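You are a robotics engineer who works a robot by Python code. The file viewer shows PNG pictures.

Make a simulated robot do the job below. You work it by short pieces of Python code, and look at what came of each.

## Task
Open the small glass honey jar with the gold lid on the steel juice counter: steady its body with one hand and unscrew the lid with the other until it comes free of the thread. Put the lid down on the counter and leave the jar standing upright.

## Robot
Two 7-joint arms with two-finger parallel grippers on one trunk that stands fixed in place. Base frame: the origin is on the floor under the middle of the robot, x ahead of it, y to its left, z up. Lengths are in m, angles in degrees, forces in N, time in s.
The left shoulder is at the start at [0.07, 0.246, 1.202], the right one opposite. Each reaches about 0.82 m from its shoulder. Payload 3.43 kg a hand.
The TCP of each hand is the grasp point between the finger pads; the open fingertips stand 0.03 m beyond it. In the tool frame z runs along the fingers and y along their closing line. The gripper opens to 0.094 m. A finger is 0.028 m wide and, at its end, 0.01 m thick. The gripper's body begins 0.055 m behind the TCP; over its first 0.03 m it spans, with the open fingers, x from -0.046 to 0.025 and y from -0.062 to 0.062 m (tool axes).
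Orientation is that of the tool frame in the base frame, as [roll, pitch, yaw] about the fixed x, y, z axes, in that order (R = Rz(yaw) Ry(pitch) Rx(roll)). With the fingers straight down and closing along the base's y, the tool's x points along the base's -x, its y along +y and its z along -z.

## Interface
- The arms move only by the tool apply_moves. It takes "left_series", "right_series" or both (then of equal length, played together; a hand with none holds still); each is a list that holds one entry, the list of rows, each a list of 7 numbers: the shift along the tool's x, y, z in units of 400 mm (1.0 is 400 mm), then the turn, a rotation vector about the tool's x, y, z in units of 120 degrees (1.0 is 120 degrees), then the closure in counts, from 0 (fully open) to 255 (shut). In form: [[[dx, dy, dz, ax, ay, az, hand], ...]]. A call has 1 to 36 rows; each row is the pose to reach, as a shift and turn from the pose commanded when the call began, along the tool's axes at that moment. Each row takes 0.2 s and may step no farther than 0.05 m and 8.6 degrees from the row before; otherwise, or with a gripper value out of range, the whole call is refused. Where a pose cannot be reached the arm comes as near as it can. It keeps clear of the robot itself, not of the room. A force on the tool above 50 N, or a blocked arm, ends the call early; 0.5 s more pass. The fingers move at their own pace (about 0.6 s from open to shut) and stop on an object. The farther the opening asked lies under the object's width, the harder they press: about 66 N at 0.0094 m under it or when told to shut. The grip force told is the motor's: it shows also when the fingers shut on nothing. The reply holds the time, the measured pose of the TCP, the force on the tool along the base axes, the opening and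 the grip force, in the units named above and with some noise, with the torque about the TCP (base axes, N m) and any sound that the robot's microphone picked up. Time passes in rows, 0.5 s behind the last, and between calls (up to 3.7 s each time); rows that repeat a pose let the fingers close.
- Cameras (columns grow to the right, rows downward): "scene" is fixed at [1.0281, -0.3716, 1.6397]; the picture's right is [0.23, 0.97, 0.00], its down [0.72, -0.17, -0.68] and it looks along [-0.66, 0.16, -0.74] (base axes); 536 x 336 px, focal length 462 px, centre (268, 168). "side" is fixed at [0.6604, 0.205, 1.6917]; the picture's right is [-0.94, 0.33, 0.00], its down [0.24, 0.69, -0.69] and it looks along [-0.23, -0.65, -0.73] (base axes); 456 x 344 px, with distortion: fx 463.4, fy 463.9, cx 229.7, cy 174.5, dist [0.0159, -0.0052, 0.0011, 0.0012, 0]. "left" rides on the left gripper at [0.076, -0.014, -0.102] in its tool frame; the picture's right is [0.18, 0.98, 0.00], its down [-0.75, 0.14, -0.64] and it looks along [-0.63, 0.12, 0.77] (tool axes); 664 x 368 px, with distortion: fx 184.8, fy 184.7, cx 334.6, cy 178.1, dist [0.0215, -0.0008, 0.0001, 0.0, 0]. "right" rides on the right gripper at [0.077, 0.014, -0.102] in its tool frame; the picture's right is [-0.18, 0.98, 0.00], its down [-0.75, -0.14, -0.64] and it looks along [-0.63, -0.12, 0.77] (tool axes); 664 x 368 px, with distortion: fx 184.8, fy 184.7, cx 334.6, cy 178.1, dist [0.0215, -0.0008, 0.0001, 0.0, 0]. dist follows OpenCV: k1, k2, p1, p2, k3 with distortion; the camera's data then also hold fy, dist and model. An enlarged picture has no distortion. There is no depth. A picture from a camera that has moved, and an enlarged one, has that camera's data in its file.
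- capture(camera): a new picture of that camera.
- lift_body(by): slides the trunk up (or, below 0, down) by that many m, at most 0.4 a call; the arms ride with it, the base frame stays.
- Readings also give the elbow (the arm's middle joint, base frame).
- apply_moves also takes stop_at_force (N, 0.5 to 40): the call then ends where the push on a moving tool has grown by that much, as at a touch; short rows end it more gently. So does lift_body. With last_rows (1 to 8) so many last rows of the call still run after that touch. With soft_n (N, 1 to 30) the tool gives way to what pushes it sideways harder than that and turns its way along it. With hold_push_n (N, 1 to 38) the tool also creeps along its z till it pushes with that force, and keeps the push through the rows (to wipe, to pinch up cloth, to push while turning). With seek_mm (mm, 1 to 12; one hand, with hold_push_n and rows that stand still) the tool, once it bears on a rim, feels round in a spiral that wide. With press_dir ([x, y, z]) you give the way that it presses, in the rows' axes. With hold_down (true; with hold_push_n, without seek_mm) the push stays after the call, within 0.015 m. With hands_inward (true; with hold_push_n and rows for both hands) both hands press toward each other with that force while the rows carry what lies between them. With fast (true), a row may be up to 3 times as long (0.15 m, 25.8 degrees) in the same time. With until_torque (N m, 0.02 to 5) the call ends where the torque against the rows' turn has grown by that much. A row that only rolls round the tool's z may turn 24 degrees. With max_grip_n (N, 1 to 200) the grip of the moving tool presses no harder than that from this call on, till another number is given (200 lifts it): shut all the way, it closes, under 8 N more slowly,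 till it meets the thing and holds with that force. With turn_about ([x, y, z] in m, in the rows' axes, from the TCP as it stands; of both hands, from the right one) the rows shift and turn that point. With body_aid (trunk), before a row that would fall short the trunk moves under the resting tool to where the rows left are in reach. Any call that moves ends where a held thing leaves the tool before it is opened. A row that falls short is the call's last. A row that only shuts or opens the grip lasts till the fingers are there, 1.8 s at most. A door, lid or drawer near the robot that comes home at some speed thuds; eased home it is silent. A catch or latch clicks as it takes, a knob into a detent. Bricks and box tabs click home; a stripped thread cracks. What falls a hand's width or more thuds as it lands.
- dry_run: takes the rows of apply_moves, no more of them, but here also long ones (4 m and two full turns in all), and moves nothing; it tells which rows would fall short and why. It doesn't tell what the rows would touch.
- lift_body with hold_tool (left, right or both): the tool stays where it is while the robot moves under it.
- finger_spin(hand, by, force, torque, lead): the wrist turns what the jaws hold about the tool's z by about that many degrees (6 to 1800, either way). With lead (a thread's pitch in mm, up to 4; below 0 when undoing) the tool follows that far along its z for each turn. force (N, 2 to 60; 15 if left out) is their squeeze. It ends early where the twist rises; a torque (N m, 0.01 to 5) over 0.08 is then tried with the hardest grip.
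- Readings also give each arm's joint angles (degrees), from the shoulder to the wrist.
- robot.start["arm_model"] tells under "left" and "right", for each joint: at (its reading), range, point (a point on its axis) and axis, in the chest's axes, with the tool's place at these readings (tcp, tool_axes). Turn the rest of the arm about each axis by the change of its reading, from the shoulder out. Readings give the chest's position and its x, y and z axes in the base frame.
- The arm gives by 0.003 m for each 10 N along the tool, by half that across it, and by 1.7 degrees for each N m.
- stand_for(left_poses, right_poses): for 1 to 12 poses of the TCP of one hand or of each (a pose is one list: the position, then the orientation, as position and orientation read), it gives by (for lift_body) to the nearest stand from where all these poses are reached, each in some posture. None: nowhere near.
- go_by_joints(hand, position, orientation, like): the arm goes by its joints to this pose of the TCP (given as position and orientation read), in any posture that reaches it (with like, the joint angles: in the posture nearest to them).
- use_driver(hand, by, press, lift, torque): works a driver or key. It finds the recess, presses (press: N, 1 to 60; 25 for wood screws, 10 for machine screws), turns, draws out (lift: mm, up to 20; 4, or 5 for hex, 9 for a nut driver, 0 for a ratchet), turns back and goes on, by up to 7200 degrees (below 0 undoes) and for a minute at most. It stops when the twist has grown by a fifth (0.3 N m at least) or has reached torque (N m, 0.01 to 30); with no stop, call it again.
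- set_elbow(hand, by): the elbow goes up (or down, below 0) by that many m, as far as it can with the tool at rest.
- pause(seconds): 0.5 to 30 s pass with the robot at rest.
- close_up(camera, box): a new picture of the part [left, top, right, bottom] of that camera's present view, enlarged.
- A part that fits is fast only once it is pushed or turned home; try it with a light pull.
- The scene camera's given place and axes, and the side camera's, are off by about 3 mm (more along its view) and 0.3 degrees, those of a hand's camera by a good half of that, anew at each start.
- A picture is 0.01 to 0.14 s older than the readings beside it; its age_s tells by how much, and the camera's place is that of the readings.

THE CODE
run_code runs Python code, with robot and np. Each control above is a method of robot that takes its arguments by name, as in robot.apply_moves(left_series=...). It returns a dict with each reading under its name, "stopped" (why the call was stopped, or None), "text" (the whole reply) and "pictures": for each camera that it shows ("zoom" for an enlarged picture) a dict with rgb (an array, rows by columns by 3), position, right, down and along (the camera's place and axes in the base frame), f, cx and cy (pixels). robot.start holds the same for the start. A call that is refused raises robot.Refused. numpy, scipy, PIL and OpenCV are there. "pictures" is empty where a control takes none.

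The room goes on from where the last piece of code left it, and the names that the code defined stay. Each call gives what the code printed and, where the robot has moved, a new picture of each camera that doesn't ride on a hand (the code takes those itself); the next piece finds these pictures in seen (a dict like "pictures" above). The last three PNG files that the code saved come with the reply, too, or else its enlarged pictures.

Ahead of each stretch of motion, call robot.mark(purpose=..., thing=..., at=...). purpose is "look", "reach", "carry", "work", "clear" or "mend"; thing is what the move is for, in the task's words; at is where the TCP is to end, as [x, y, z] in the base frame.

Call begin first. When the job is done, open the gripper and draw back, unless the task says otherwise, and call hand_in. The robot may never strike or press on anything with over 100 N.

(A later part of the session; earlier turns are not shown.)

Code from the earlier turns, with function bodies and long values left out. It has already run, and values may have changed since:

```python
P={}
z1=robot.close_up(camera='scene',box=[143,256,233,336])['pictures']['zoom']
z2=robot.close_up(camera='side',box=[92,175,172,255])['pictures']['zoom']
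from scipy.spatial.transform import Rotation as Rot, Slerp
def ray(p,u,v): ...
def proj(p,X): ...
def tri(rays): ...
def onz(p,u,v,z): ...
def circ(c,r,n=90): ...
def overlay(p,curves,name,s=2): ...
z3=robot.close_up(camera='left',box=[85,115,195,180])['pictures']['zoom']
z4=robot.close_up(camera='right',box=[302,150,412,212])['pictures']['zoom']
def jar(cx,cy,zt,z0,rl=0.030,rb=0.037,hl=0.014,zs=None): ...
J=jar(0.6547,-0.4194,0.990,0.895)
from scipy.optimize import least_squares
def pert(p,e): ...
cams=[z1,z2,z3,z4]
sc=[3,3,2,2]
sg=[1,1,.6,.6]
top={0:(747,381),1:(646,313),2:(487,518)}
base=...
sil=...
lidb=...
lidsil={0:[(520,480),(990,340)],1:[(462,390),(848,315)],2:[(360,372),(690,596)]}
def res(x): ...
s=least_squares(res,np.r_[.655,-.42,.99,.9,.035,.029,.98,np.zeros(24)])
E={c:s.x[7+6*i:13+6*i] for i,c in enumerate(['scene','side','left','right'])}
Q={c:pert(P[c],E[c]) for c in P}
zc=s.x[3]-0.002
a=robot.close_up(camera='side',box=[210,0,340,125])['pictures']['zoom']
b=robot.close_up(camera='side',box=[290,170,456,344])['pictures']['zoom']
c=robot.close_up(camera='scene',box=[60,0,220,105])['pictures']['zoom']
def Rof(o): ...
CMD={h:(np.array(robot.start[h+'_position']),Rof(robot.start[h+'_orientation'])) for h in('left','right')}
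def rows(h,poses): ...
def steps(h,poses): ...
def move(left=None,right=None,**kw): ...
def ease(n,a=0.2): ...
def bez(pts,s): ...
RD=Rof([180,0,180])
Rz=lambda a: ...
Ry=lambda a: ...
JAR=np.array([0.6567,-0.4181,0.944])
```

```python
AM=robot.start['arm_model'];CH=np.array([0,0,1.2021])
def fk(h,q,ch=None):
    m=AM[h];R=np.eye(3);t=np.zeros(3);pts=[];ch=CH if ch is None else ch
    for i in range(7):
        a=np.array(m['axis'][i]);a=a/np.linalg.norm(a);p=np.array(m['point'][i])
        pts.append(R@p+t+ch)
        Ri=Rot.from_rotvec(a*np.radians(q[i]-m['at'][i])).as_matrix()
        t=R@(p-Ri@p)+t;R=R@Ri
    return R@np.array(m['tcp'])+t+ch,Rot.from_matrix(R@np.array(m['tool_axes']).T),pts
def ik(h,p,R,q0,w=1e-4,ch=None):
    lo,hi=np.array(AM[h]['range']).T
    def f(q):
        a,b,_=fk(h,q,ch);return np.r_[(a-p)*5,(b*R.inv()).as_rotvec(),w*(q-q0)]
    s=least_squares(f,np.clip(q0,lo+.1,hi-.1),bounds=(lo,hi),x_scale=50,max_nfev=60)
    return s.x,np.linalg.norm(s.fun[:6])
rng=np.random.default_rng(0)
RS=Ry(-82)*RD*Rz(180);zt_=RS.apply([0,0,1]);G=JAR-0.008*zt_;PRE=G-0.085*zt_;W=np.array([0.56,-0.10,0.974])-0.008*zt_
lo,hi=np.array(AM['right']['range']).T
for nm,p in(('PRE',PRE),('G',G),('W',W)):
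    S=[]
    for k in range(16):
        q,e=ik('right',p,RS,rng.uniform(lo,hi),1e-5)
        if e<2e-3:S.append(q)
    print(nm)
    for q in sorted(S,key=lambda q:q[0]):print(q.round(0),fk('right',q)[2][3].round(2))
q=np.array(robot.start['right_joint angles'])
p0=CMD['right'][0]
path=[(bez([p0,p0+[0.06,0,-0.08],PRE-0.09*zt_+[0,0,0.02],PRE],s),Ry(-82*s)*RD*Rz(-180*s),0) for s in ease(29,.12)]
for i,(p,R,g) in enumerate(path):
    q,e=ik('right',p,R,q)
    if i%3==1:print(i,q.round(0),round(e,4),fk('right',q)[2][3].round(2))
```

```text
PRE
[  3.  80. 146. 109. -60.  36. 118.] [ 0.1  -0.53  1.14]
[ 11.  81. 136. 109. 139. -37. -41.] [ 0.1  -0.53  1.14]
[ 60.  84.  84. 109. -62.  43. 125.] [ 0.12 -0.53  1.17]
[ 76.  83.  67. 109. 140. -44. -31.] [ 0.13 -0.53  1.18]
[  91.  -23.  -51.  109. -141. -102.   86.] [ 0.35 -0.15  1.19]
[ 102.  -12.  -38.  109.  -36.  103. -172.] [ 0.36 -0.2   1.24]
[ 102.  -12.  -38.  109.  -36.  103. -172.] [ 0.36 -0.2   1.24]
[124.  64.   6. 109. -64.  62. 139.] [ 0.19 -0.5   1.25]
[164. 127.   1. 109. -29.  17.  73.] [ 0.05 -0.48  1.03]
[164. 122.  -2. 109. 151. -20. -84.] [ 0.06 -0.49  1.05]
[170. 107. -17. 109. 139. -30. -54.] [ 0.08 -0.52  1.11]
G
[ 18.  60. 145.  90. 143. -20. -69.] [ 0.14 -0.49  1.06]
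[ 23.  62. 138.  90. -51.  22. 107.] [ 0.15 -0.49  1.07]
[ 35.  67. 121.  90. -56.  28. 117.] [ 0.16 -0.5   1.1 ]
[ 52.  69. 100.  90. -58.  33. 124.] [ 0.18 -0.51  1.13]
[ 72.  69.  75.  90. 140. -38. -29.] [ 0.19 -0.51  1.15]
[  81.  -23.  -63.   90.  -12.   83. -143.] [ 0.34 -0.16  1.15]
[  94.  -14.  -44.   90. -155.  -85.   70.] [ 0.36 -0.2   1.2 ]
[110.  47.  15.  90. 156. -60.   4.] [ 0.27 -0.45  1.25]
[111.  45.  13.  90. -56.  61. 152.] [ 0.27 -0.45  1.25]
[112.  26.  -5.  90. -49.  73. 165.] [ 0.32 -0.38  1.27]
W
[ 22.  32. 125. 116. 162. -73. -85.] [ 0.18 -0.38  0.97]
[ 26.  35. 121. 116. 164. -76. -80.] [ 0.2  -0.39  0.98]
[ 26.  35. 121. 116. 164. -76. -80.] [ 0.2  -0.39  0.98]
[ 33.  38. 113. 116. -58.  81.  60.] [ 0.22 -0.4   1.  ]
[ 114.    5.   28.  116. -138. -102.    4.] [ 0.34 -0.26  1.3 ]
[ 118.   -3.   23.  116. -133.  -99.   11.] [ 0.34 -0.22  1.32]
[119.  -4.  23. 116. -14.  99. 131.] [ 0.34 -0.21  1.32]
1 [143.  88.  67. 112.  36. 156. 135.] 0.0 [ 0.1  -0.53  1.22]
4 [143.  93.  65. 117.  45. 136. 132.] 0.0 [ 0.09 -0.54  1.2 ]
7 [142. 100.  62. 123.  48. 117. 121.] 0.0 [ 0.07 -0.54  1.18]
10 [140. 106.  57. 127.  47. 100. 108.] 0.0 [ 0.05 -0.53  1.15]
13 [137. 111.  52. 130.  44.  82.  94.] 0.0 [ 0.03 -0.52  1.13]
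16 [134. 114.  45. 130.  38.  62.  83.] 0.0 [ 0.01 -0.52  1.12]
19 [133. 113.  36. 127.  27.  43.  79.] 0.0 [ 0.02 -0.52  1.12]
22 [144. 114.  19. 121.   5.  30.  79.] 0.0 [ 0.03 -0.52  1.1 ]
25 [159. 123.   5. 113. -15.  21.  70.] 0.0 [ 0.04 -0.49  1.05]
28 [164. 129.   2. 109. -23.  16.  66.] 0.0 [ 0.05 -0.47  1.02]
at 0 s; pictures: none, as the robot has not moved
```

```python
def mk(yaw,bulge,back=0.085,n=29):
    RS=Rz(yaw)*Ry(-82)*RD*Rz(180);zt_=RS.apply([0,0,1]);G=JAR-0.008*zt_;PRE=G-back*zt_
    W=np.array([0.56,-0.10,0.974])-0.008*zt_
    w0=CMD['right'][0]+[0,0,0.19];w1=PRE-0.19*zt_
    path=[]
    for s in ease(n,.12):
        R=Rz(yaw*s)*Ry(-82*s)*RD*Rz(-180*s)
        w=bez([w0,w0+[bulge,0,-0.10],w1+[bulge*.4,0,0.12],w1],s)
        path.append((w+R.apply([0,0,0.19]),R,0))
    rest=[(PRE+(G-PRE)*s,RS,0) for s in(.5,1)]+[(bez([G,G+[-0.12,0,0.05],W+[-0.01,-0.2,0],W],s),RS,0) for s in(.2,.4,.6,.8,1)]
    return path,rest
for yaw,bulge in((0,0.0),(0,0.06),(0,0.10),(12,0.08),(-12,0.08)):
    path,rest=mk(yaw,bulge)
    print(yaw,bulge,steps('right',path),robot.dry_run(right_series=rows('right',path+rest))['text'])
    q=np.array(robot.start['right_joint angles'])
    for i,(p,R,g) in enumerate(path+rest):
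        q,e=ik('right',p,R,q)
        if i in(6,12,18,22,25,28,30,32,35):print(i,p.round(3),q.round(0),round(e,4),fk('right',q)[2][3].round(2))
```

```text
0 0.0 (np.float64(0.016044961047882195), np.float64(7.7498590831543)) every row is in reach
6 [ 0.432 -0.426  1.137] [139.  94.  62. 118.  51. 117. 128.] 0.0 [ 0.08 -0.54  1.2 ]
12 [ 0.489 -0.423  1.067] [134. 100.  52. 122.  50.  78. 106.] 0.0 [ 0.06 -0.54  1.17]
18 [ 0.533 -0.42   1.008] [128.  98.  40. 120.  31.  41.  95.] 0.0 [ 0.07 -0.54  1.17]
22 [ 0.553 -0.419  0.978] [127.  91.  26. 116. -18.  30. 122.] 0.0001 [ 0.09 -0.54  1.19]
25 [ 0.562 -0.418  0.962] [117.  81.  26. 111. -55.  43. 134.] 0.0 [ 0.13 -0.53  1.2 ]
28 [ 0.565 -0.418  0.957] [112.  77.  26. 109. -64.  51. 131.] 0.0 [ 0.15 -0.53  1.21]
30 [ 0.649 -0.418  0.945] [102.  59.  33.  90. -59.  51. 143.] 0.0 [ 0.24 -0.49  1.21]
32 [ 0.56  -0.364  0.977] [113.  75.  29. 117. -55.  57. 119.] 0.0 [ 0.16 -0.52  1.21]
35 [ 0.552 -0.1    0.975] [ 95.  28.  49. 116. -40. 103.  94.] 0.0 [ 0.34 -0.36  1.21]
0 0.06 (np.float64(0.019500418368660843), np.float64(7.7498590831543)) every row is in reach
6 [ 0.458 -0.426  1.137] [135.  89.  64. 113.  55. 112. 130.] 0.0 [ 0.1  -0.53  1.22]
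12 [ 0.522 -0.423  1.067] [128.  91.  56. 116.  54.  72. 109.] 0.0 [ 0.09 -0.54  1.2 ]
18 [ 0.557 -0.42   1.008] [119.  91.  47. 116.  31.  37. 102.] 0.0 [ 0.09 -0.54  1.19]
22 [ 0.566 -0.419  0.978] [111.  87.  42. 113. -19.  30. 125.] 0.0 [ 0.11 -0.53  1.19]
25 [ 0.566 -0.418  0.962] [104.  83.  41. 110. -54.  41. 132.] 0.0 [ 0.13 -0.53  1.19]
28 [ 0.565 -0.418  0.957] [101.  81.  40. 109. -63.  48. 129.] 0.0 [ 0.14 -0.53  1.19]
30 [ 0.649 -0.418  0.945] [ 95.  63.  44.  90. -59.  47. 139.] 0.0 [ 0.22 -0.49  1.19]
32 [ 0.56  -0.364  0.977] [102.  79.  42. 117. -54.  54. 115.] 0.0 [ 0.15 -0.53  1.2 ]
35 [ 0.552 -0.1    0.975] [ 89.  33.  55. 116. -43. 102.  89.] 0.0 [ 0.33 -0.38  1.18]
0 0.1 (np.float64(0.02243251066437898), np.float64(7.7498590831543)) every row is in reach
6 [ 0.475 -0.426  1.137] [132.  85.  65. 109.  57. 109. 131.] 0.0 [ 0.12 -0.53  1.23]
12 [ 0.543 -0.423  1.067] [123.  87.  59. 111.  57.  69. 110.] 0.0 [ 0.11 -0.53  1.21]
18 [ 0.572 -0.42   1.008] [114.  87.  51. 113.  32.  36. 104.] 0.0 [ 0.11 -0.53  1.2 ]
22 [ 0.574 -0.419  0.978] [104.  86.  49. 112. -19.  30. 125.] 0.0 [ 0.12 -0.53  1.19]
25 [ 0.568 -0.418  0.962] [ 97.  83.  48. 110. -53.  40. 131.] 0.0 [ 0.13 -0.53  1.19]
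28 [ 0.565 -0.418  0.957] [ 95.  82.  47. 109. -63.  46. 128.] 0.0 [ 0.13 -0.53  1.19]
30 [ 0.649 -0.418  0.945] [ 91.  65.  50.  90. -60.  45. 137.] 0.0 [ 0.21 -0.5   1.18]
32 [ 0.56  -0.364  0.977] [ 96.  80.  48. 117. -54.  53. 114.] 0.0 [ 0.15 -0.53  1.19]
35 [ 0.552 -0.1    0.975] [ 85.  34.  59. 116. -45. 101.  86.] 0.0 [ 0.32 -0.39  1.17]
12 0.08 (np.float64(0.02100109910011423), np.float64(8.175335273446096)) every row is in reach
6 [ 0.467 -0.43   1.137] [134.  87.  64. 110.  57. 110. 128.] 0.0 [ 0.11 -0.53  1.22]
12 [ 0.534 -0.437  1.067] [126.  90.  57. 110.  62.  68. 100.] 0.0 [ 0.1  -0.54  1.2 ]
18 [ 0.567 -0.442  1.008] [118.  91.  49. 108.  58.  27.  76.] 0.0 [ 0.09 -0.54  1.19]
22 [ 0.573 -0.442  0.978] [106.  89.  49. 105. -30.   9. 142.] 0.0007 [ 0.1  -0.54  1.19]
25 [ 0.57  -0.439  0.962] [ 99.  86.  47. 102. -86.  25. 168.] 0.0 [ 0.11 -0.53  1.19]
28 [ 0.567 -0.437  0.957] [ 96.  84.  46. 101. -93.  34. 161.] 0.0 [ 0.12 -0.53  1.19]
30 [ 0.649 -0.42   0.945] [ 91.  66.  48.  84. -87.  38. 165.] 0.0 [ 0.21 -0.5   1.19]
32 [ 0.56  -0.365  0.977] [ 97.  84.  48. 112. -71.  36. 135.] 0.0001 [ 0.13 -0.53  1.19]
35 [ 0.552 -0.102  0.975] [ 88.  42.  56. 118. -46.  82.  96.] 0.0 [ 0.3  -0.42  1.18]
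-12 0.08 (np.float64(0.0210081136064628), np.float64(7.639115209341547)) every row is in reach
6 [ 0.467 -0.422  1.137] [133.  86.  65. 112.  55. 111. 134.] 0.0 [ 0.11 -0.53  1.22]
12 [ 0.534 -0.41   1.067] [124.  86.  58. 115.  51.  72. 120.] 0.0 [ 0.12 -0.53  1.21]
18 [ 0.567 -0.399  1.008] [114.  83.  50. 117.  17.  49. 119.] 0.0 [ 0.13 -0.53  1.21]
22 [ 0.573 -0.395  0.978] [106.  79.  46. 116. -20.  52. 123.] 0.0 [ 0.15 -0.53  1.2 ]
25 [ 0.57  -0.397  0.962] [101.  75.  42. 114. -42.  62. 117.] 0.0 [ 0.17 -0.52  1.2 ]
28 [ 0.567 -0.399  0.957] [ 99.  73.  41. 112. -50.  68. 112.] 0.0 [ 0.18 -0.52  1.2 ]
30 [ 0.649 -0.416  0.945] [ 94.  59.  45.  92. -44.  60. 122.] 0.0 [ 0.24 -0.48  1.19]
32 [ 0.56  -0.362  0.977] [100.  72.  43. 118. -47.  74. 104.] 0.0 [ 0.18 -0.51  1.2 ]
35 [ 0.552 -0.098  0.975] [ 89.  24.  56. 111. -41. 119.  83.] 0.0 [ 0.34 -0.34  1.18]
at 0 s; pictures: scene, side
```

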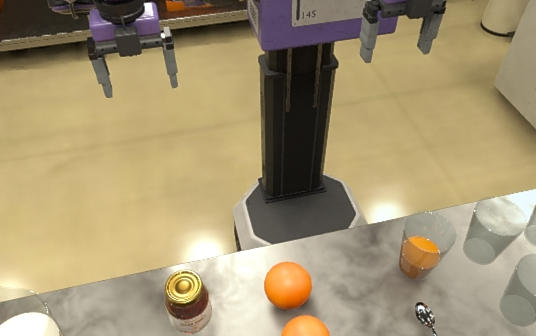

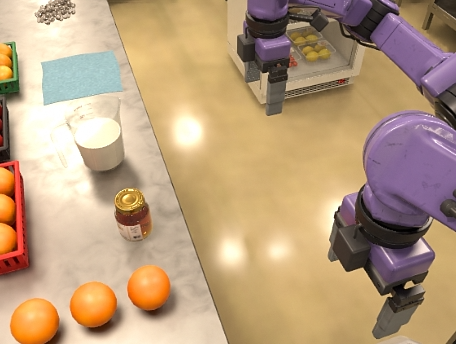

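```python
path,rest=mk(0,0.06)
HP=np.array([[x,y,z] for x in(-.014,.014) for y in(-.06,.06) for z in(.03,-.055)]+[[x,y,z] for x in(-.046,.025) for y in(-.062,.062) for z in(-.055,-.1)])
mn=min((p+R.apply(HP))[:,2].min() for p,R,g in path);mx=max((p+R.apply(HP))[:,0].max() for p,R,g in path);print(mn,mx)
assert mn>0.908 and mx<0.615
robot.mark(purpose='reach',thing='honey jar body',at=[0.649,-0.418,0.945])
r=move(right=path)
pr=robot.capture(camera='right')['pictures']['right']
z5=robot.close_up(camera='right',box=[252,120,452,230])['pictures']['zoom']
J=jar(0.6567,-0.4181,0.9928,0.8988,0.0291,0.0354,0.013,0.966)
overlay(pr,J,'a.png');overlay(z5,J,'b.png')
```

```text
0.9189774755734234 0.6143287927059393
t: 6.2
left_position: [0.4248, -0.0053, 1.2259]
left_orientation: [-180.0, 0.0, 180.0]
left_wrist_force: [-0.1, 0.0, -0.1]
left_torque: [0.04, 0.0, -0.03]
left_width: 0.094
left_gripper_force: 0.0
left_joint angles: [134.4, 15.7, 75.0, 89.9, 97.1, 109.3, -146.9]
left_elbow: [0.2804, 0.2946, 1.3952]
right_position: [0.5651, -0.4178, 0.9559]
right_orientation: [179.9, -81.9, 0.2]
right_wrist_force: [0.5, 0.2, -0.1]
right_torque: [0.0, 0.03, -0.03]
right_width: 0.094
right_gripper_force: 0.1
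right_joint angles: [103.4, 80.5, 37.2, 108.6, -63.4, 47.9, 129.0]
right_elbow: [0.1392, -0.5288, 1.1965]
right joints allow a turn about the tool's z of: [40.0, -360.0]
trunk travel left (down, up): [-0.782, 0.058]
chest position: [0.0001, -0.0001, 1.2021]
chest axes: [[1.0, 0.0, -0.0001], [0.0, 1.0, 0.0002], [0.0001, -0.0002, 1.0]]
at 6 s; pictures: scene, side, a.png, b.png
```

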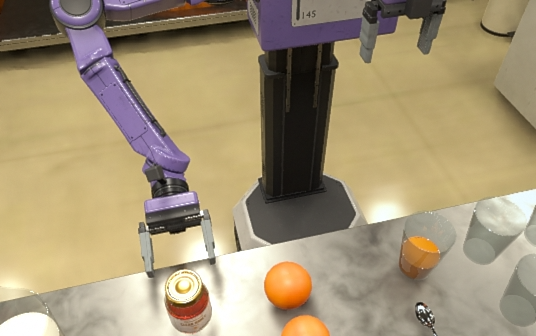

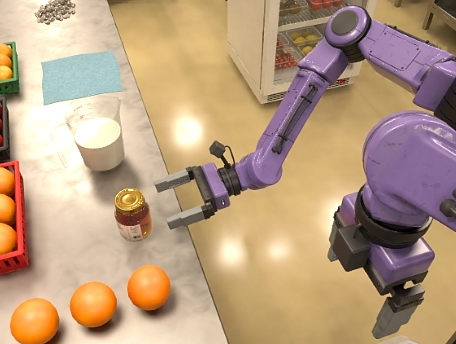

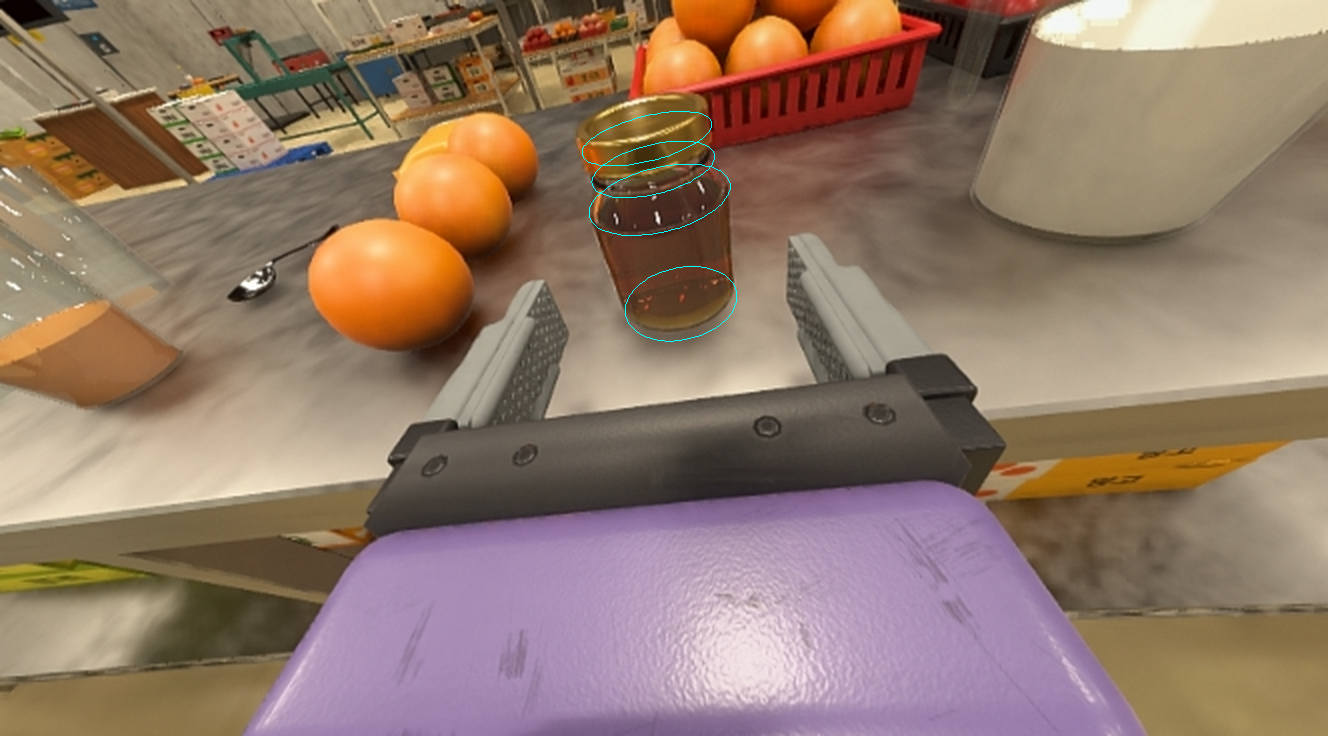

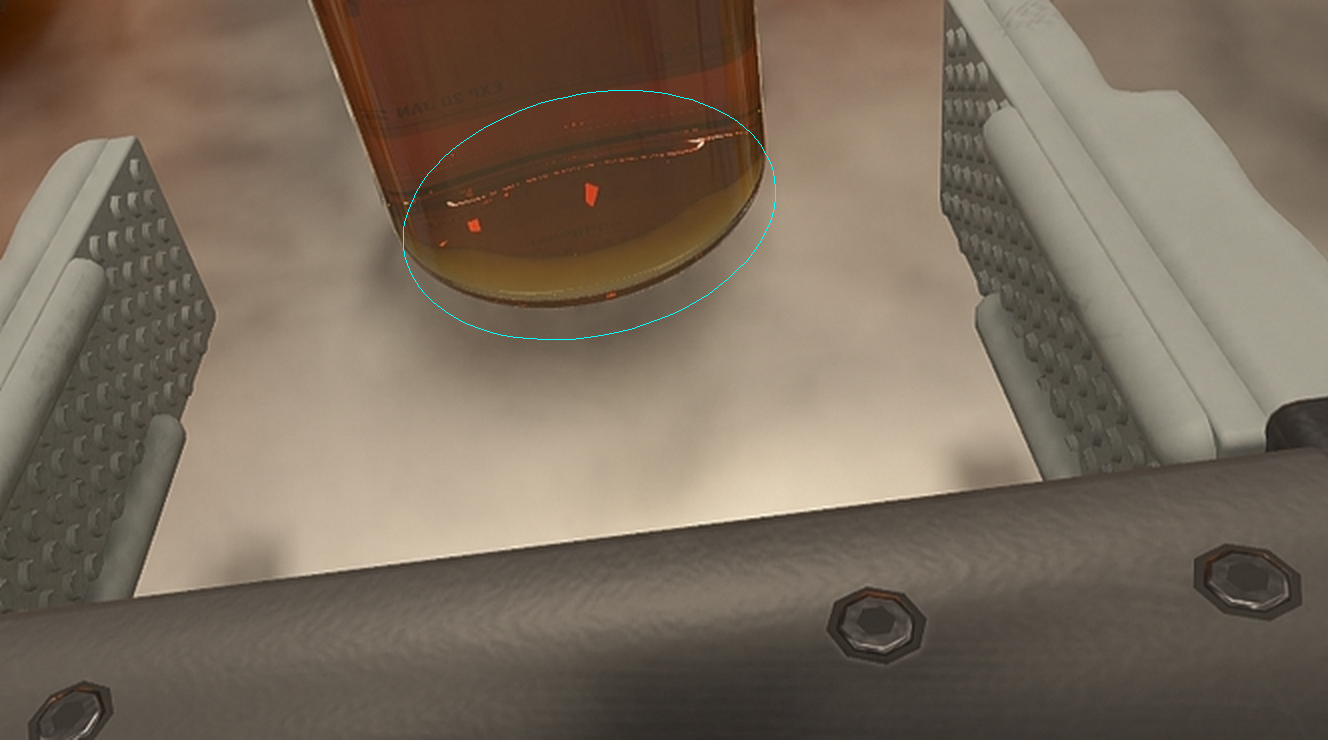

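```python
rr=robot.close_up(camera='right',box=[230,40,440,175]);z6=rr['pictures']['zoom']
overlay(z6,[],'a.png')
z7=robot.close_up(camera='side',box=[105,150,225,250])['pictures']['zoom'];overlay(z7,[],'b.png',3)
z8=robot.close_up(camera='scene',box=[125,205,235,310])['pictures']['zoom'];overlay(z8,[],'c.png',3)
T1=(np.array(r['right_position']),Rof(r['right_orientation']))
tips=np.array([[x,y,.03] for y in(-.047,.047) for x in(.014,-.014)])
for z,s_ in((z5,2),(z6,2),(z7,3),(z8,3)):print((proj(z,T1[0]+T1[1].apply(tips))*s_).round())
```

```text
[[133. 159.]
 [215. 339.]
 [923.  21.]
 [922. 230.]]
[[316. 565.]
 [384. 715.]
 [972. 451.]
 [971. 624.]]
[[667. 714.]
 [702. 797.]
 [555. 367.]
 [590. 452.]]
[[1080.  478.]
 [1091.  542.]
 [ 540.  589.]
 [ 567.  651.]]
at 6 s; pictures: a.png, b.png, c.png
```

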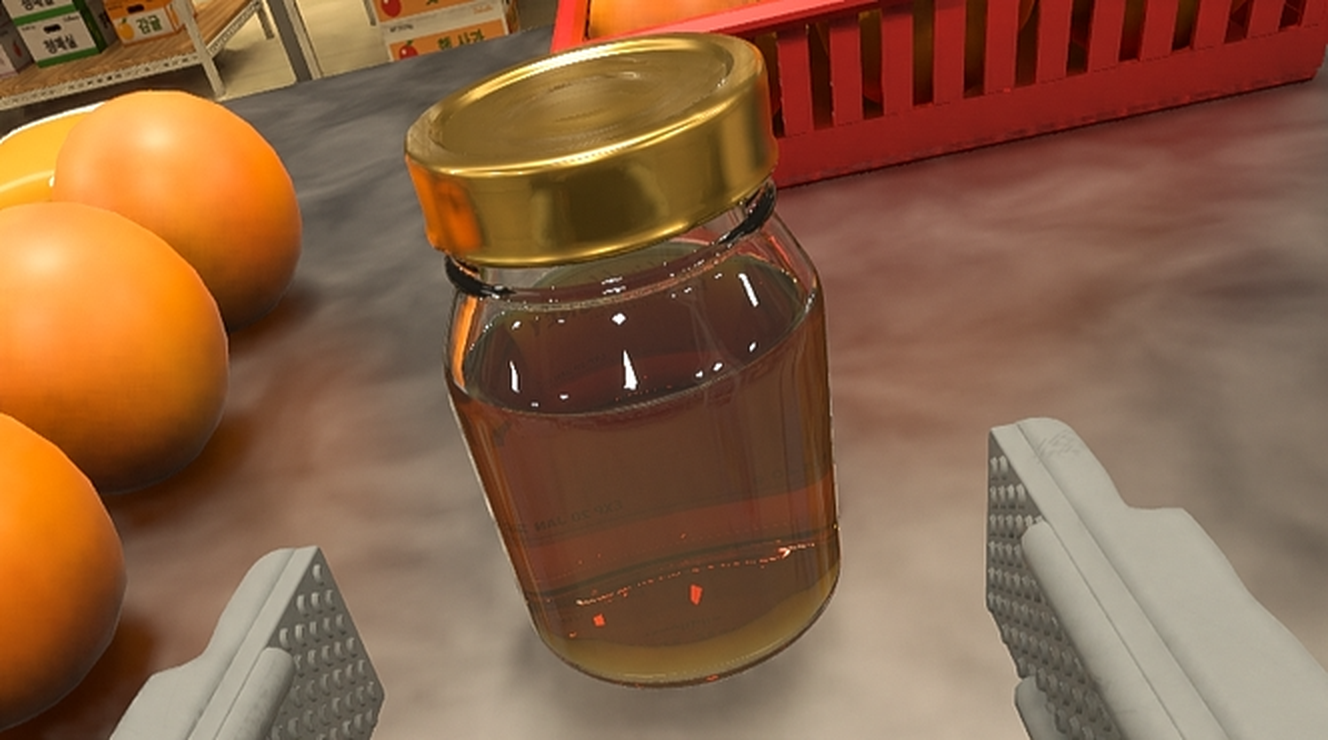

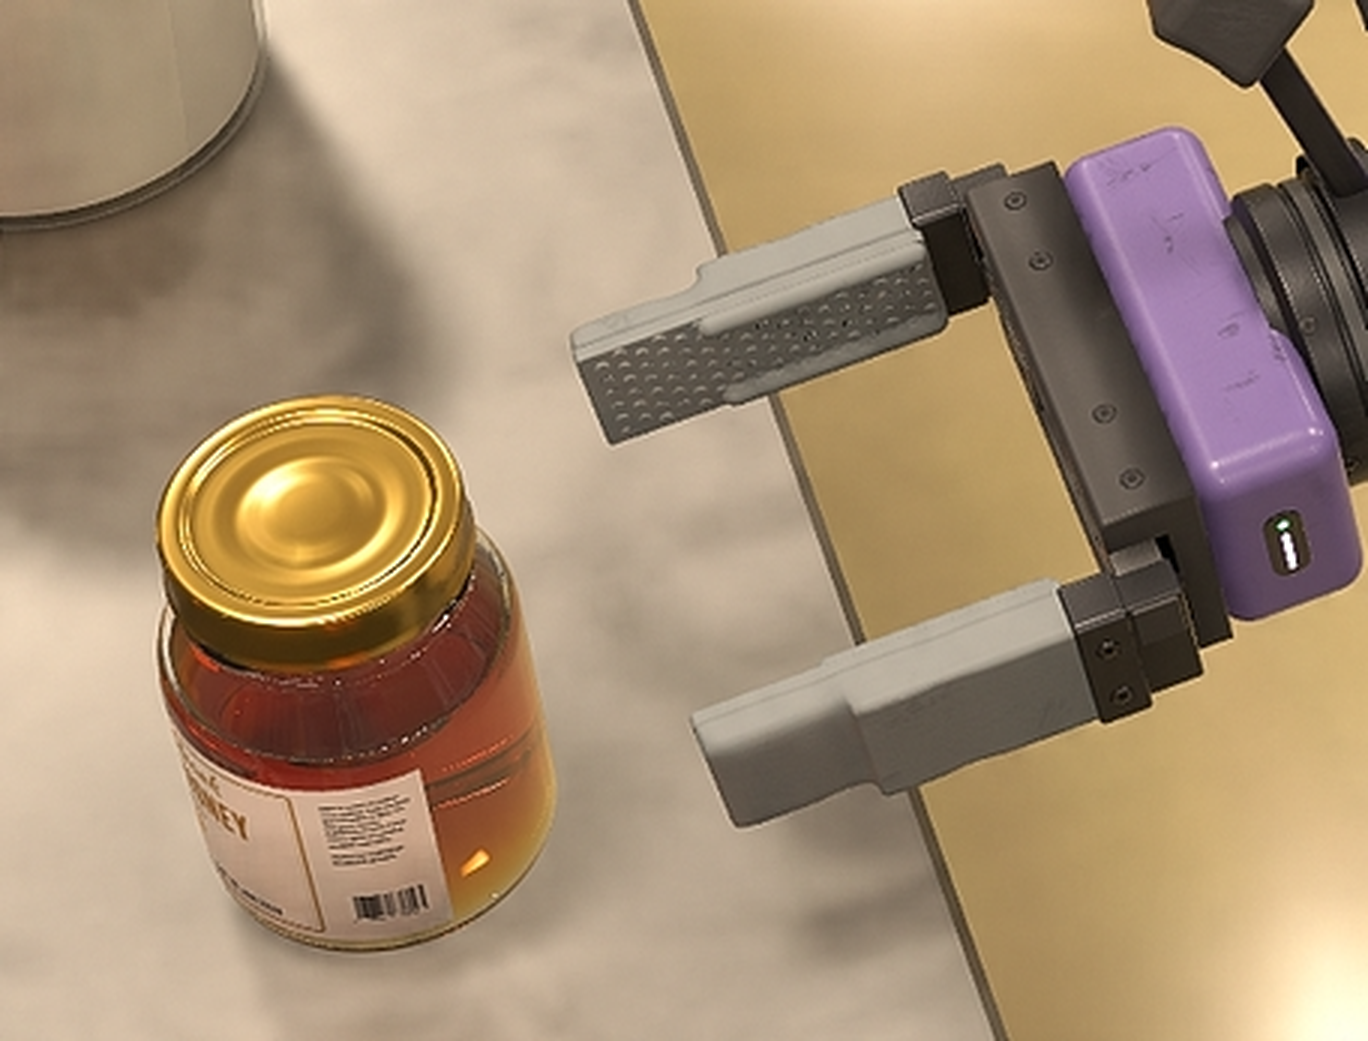

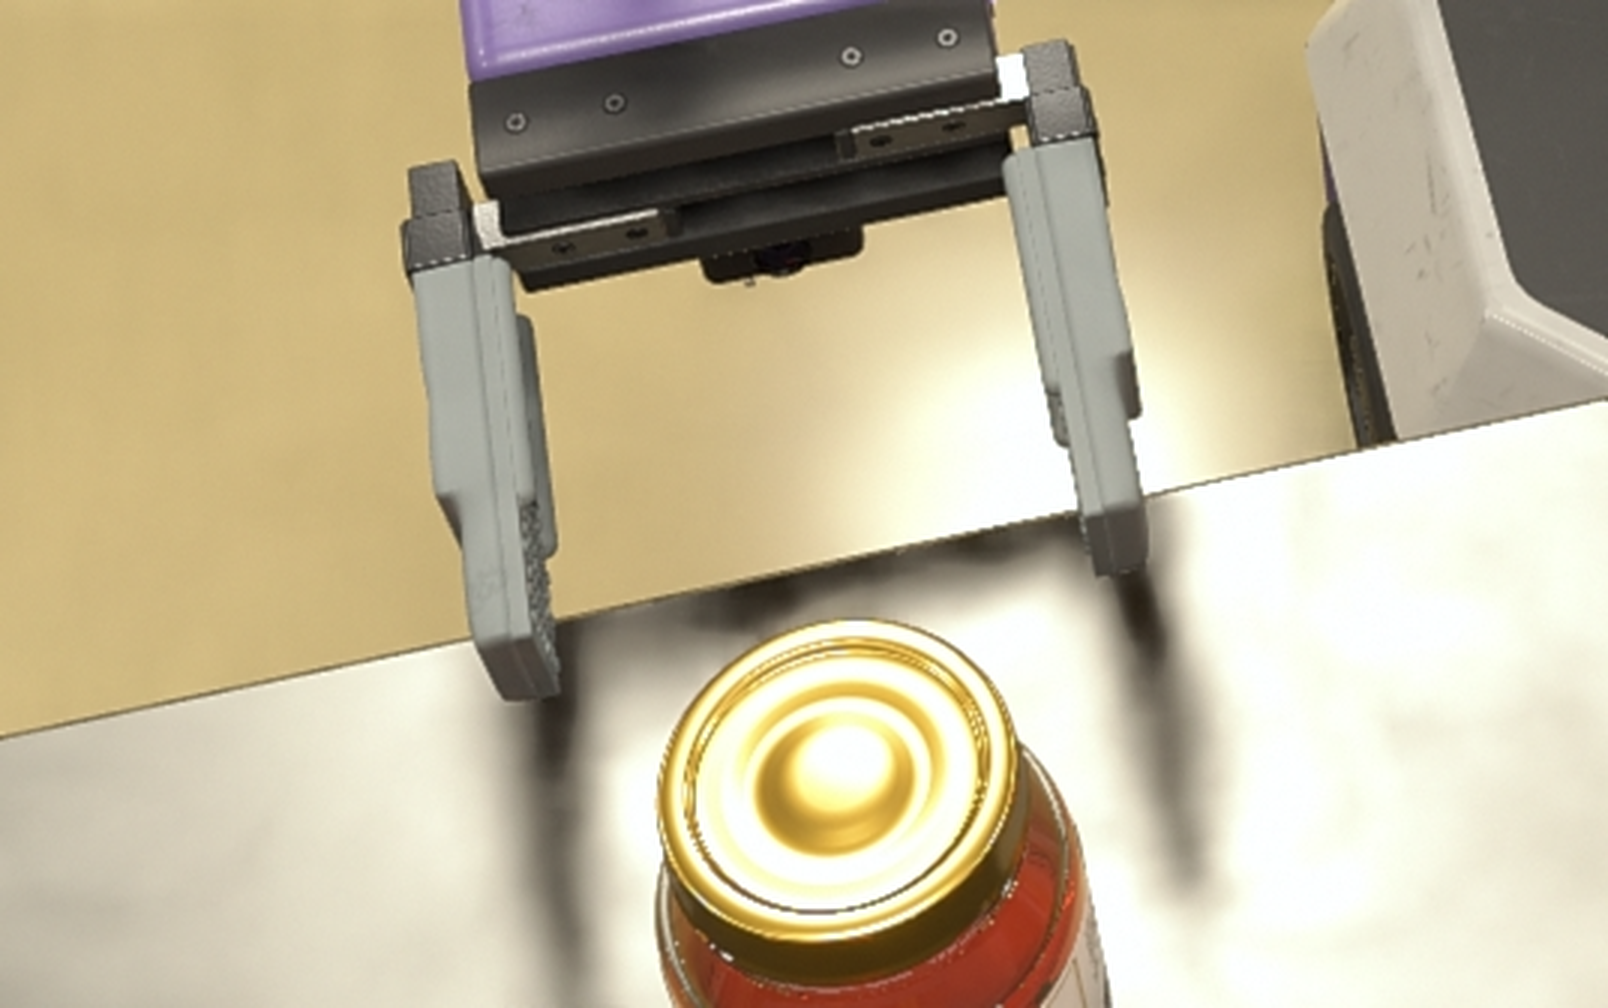

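```python
def pertc(p,e):
    B=np.stack([p['right'],p['down'],p['along']],1)
    return pert(p,np.r_[B@e[:3],B@e[3:]])
cams=[z1,z2,z3,z4,z6,z7,z8];sc=[3,3,2,2,2,3,3];cid=[0,1,2,3,3,1,0]
top={0:(747,381),1:(646,313),2:(487,518),5:(313,508),6:(837,779)}
base[4]=[(650,687),(570,666),(750,668),(820,617)]
sil[4]=[(470,465),(520,590),(829,380),(837,500)]
lidb[4]=[(520,268),(600,260),(700,225),(765,182),(450,258)]
lidsil[4]=[(417,205),(771,115)]
lidtop={4:[(600,43),(500,74),(690,33)]}
tipo={4:{0:(318,546),1:(385,693),2:(990,431),3:(986,603)},5:{0:(691,716),2:(578,362),3:(612,445)},6:{0:(1085,517),1:(1097,575),2:(531,635),3:(558,692)}}
def res(x):
    cx,cy,zt,z0,rb,rl,zl,hw,tz=x[:9];r=[(tz-.03)/.0007]
    for k in range(4):
        e=x[9+6*k:15+6*k];r+=list(e[:3]/(np.array([.003,.003,.005])*sg[k]))+list(e[3:]/(np.radians(.3)*sg[k]))
    tp=T1[0]+T1[1].apply([[a,y,tz] for y in(-hw,hw) for a in(.0137,-.0137)])
    for i,p in enumerate(cams):
        q=pertc(p,x[9+6*cid[i]:15+6*cid[i]]);s=sc[i]
        if i in top: r+=list((onz(q,top[i][0]/s,top[i][1]/s,zt-.001)[:2]-[cx,cy])/0.0005)
        for L,z,rr_ in((base,z0,rb),(lidb,zl,rl),(lidtop,zt,rl-.001)):
            for u,v in L.get(i,[]): r.append((np.linalg.norm(onz(q,u/s,v/s,z)[:2]-[cx,cy])-rr_)*abs(ray(q,u/s,v/s)[1][2])/0.0004)
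        for L,rr_ in((sil,rb),(lidsil,rl)):
            for u,v in L.get(i,[]):
                o,d=ray(q,u/s,v/s);n=np.array([-d[1],d[0]]);n/=np.linalg.norm(n)
                r.append((abs(n@([cx,cy]-o[:2]))-rr_)/0.0004)
        for k,(u,v) in tipo.get(i,{}).items():
            o,d=ray(q,u/s,v/s);r+=list(np.cross(tp[k]-o,d)/0.0007)
    return r
s=least_squares(res,np.r_[.655,-.42,.99,.9,.035,.029,.98,.048,.03,np.zeros(24)])
print(s.x[:9].round(4),s.cost, np.sqrt(np.diag(np.linalg.inv(s.jac.T@s.jac)))[:9].round(4))
E={c:s.x[9+6*i:15+6*i] for i,c in enumerate(['scene','side','left','right'])}
for c in E:print(c,(E[c][:3]*1000).round(1),np.degrees(E[c][3:]).round(2))
X,_=tri([ray(pertc(z6,E['right']),1030/2,524/2),ray(pertc(z7,E['side']),700/3,328/3)]);print('ridge end',T1[1].inv().apply(X-T1[0]),_)
q=pertc(z6,E['right']);o,d=ray(q,640/2,405/2);t=(s.x[0]-s.x[4]-o[0])/d[0];print('shoulder',o+t*d)
q=pertc(z7,E['side'])
for uv in((1153,30),(1250,85)):
    o,d=ray(q,uv[0]/3,uv[1]/3)
    for yy in(-0.418,-0.432,-0.446):print('camhousing',T1[1].inv().apply(o+d*(yy-o[1])/d[1]-T1[0]).round(3))
```

```text
[ 0.6558 -0.4161  0.9985  0.9042  0.0351  0.0291  0.9848  0.0479  0.0301] 31.67210674662359 [0.0005 0.0002 0.0004 0.0005 0.0001 0.0002 0.0004 0.0003 0.0005]
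scene [-2.1 -1.7  4.4] [0.23 0.13 0.32]
side [-1.7  0.7  0.4] [ 0.03 -0.18 -0.03]
left [-0.5  1.6 -0.1] [ 0.1  -0.07 -0.15]
right [-2.1  3.1  0.7] [ 0.08  0.49 -0.07]
ridge end [0.01280333 0.04660814 0.00468953] [np.float64(7.512480978374316e-05), np.float64(7.51248097834522e-05)]
shoulder [ 0.62066338 -0.41830459  0.96483893]
camhousing [ 0.099  0.    -0.094]
camhousing [ 0.084  0.014 -0.095]
camhousing [ 0.07   0.028 -0.097]
camhousing [ 0.076  0.    -0.109]
camhousing [ 0.061  0.014 -0.111]
camhousing [ 0.046  0.028 -0.114]
at 6 s; pictures: none, as the robot has not moved
```

```python
RS=CMD['right'][1];zt_=RS.apply([0,0,1])
JAR=np.array([0.6558,-0.4161,0.949]);G=JAR+0.002*zt_
p0=CMD['right'][0]
path=[(bez([p0,p0+[0.03,0.002,-0.003],G],s),RS,0) for s in ease(7,.3)]+[(G,RS,40),(G,RS,255)]
robot.mark(purpose='reach',thing='honey jar body',at=G.tolist())
r=move(right=path)
GR=r
pr=robot.capture(camera='right')['pictures']['right']
J=jar(0.6558,-0.4161,0.9985,0.9042,0.0291,0.0351,0.0137,0.965)
overlay(pertc(pr,E['right']),J,'a.png')
z=robot.close_up(camera='side',box=[95,140,235,255])['pictures']['zoom'];overlay(pertc(z,E['side']),J,'b.png')
```

```text
t: 9.2
left_position: [0.4247, -0.0051, 1.2259]
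left_orientation: [-180.0, 0.0, 180.0]
left_wrist_force: [0.8, -0.3, 0.3]
left_mean force: [0.31, -0.14, 0.02]
left_torque: [0.02, -0.01, -0.02]
left_width: 0.094
left_gripper_force: 0.0
left_joint angles: [134.8, 15.5, 74.8, 89.6, 97.5, 109.5, -147.2]
left_elbow: [0.2794, 0.2946, 1.3965]
right_position: [0.658, -0.416, 0.9482]
right_orientation: [-179.3, -82.0, -0.6]
right_wrist_force: [-0.1, 0.3, 0.0]
right_mean force: [-0.1, 0.19, 0.25]
right_torque: [-0.01, 0.03, -0.02]
right_width: 0.0732
right_gripper_force: 65.9
right_joint angles: [97.1, 61.0, 41.5, 88.5, -57.9, 46.4, 140.3]
right_elbow: [0.2302, -0.4911, 1.1959]
right joints allow a turn about the tool's z of: [40.0, -360.0]
trunk travel left (down, up): [-0.782, 0.058]
chest position: [0.0008, -0.0013, 1.1988]
chest axes: [[1.0, 0.0, 0.0], [0.0, 1.0, 0.0], [0.0, 0.0, 1.0]]
at 9 s; pictures: scene, side, a.png, b.png
```

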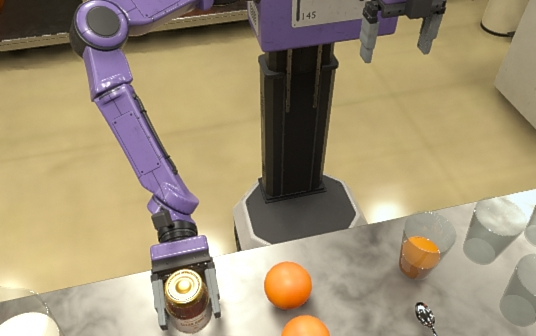

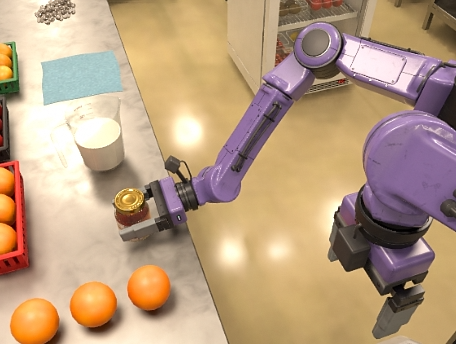

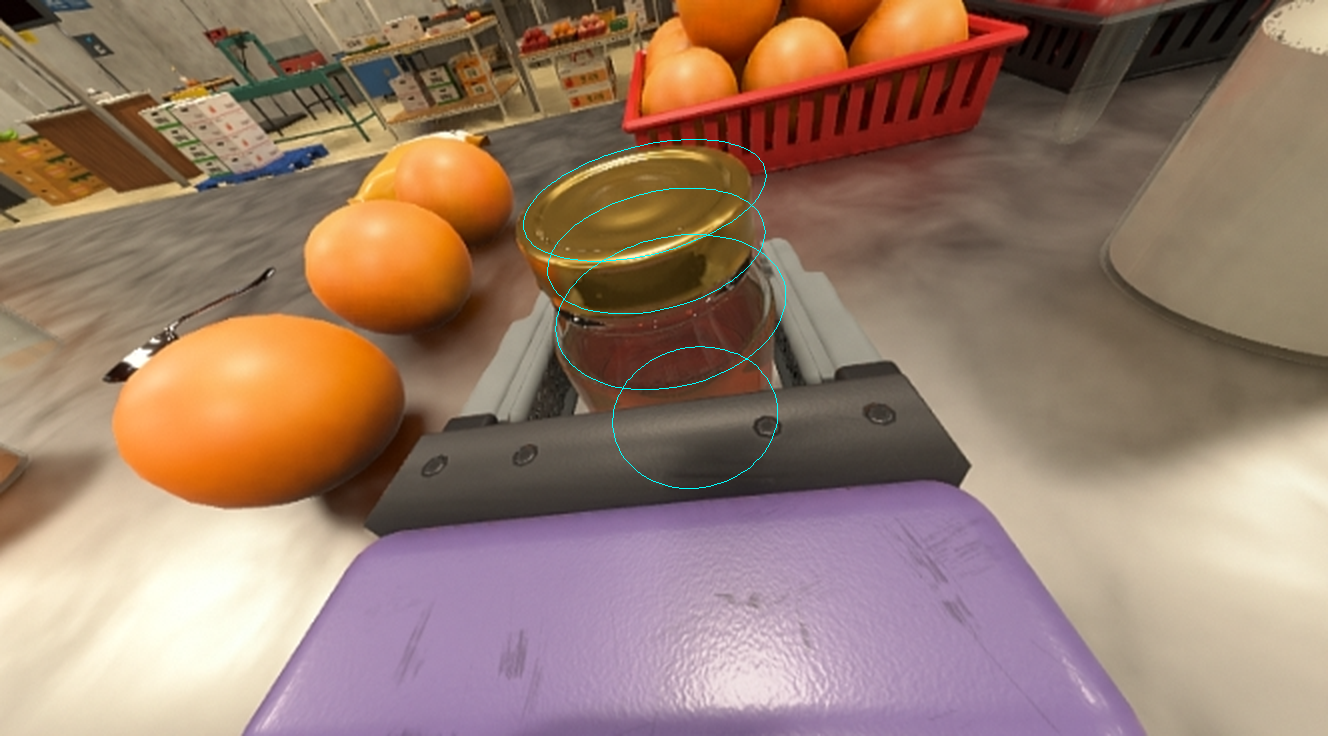

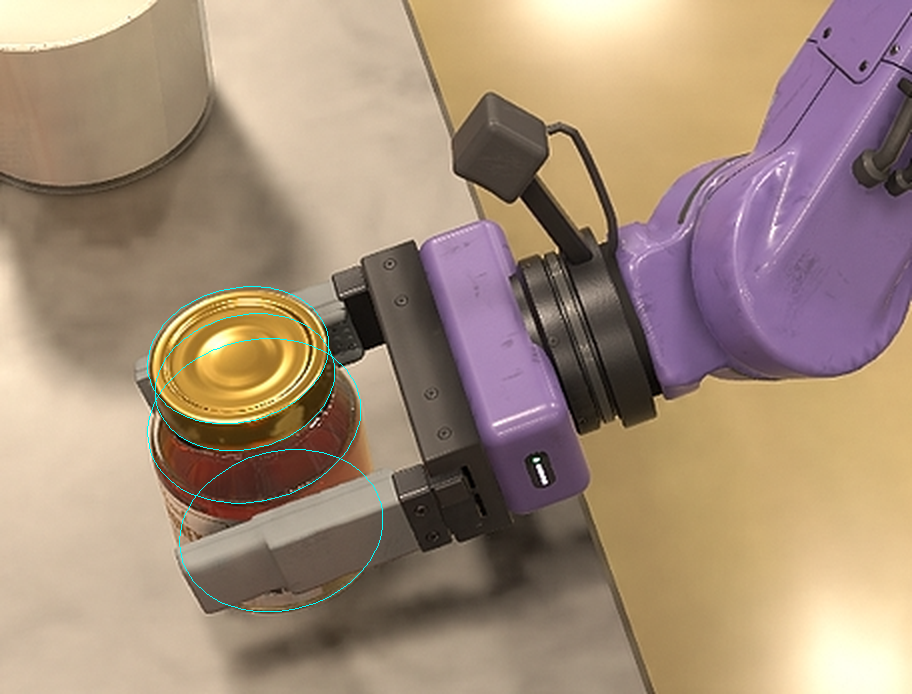

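```python
z1b=robot.close_up(camera='scene',box=[143,256,233,336])['pictures']['zoom']
z2b=robot.close_up(camera='side',box=[92,175,172,255])['pictures']['zoom']
z9=robot.close_up(camera='right',box=[200,62,470,212])['pictures']['zoom']
overlay(pertc(z1b,E['scene']),J,'a.png',3);overlay(pertc(z2b,E['side']),J,'b.png',3);overlay(z9,[],'c.png')
```

```text
at 9 s; pictures: a.png, b.png, c.png
```

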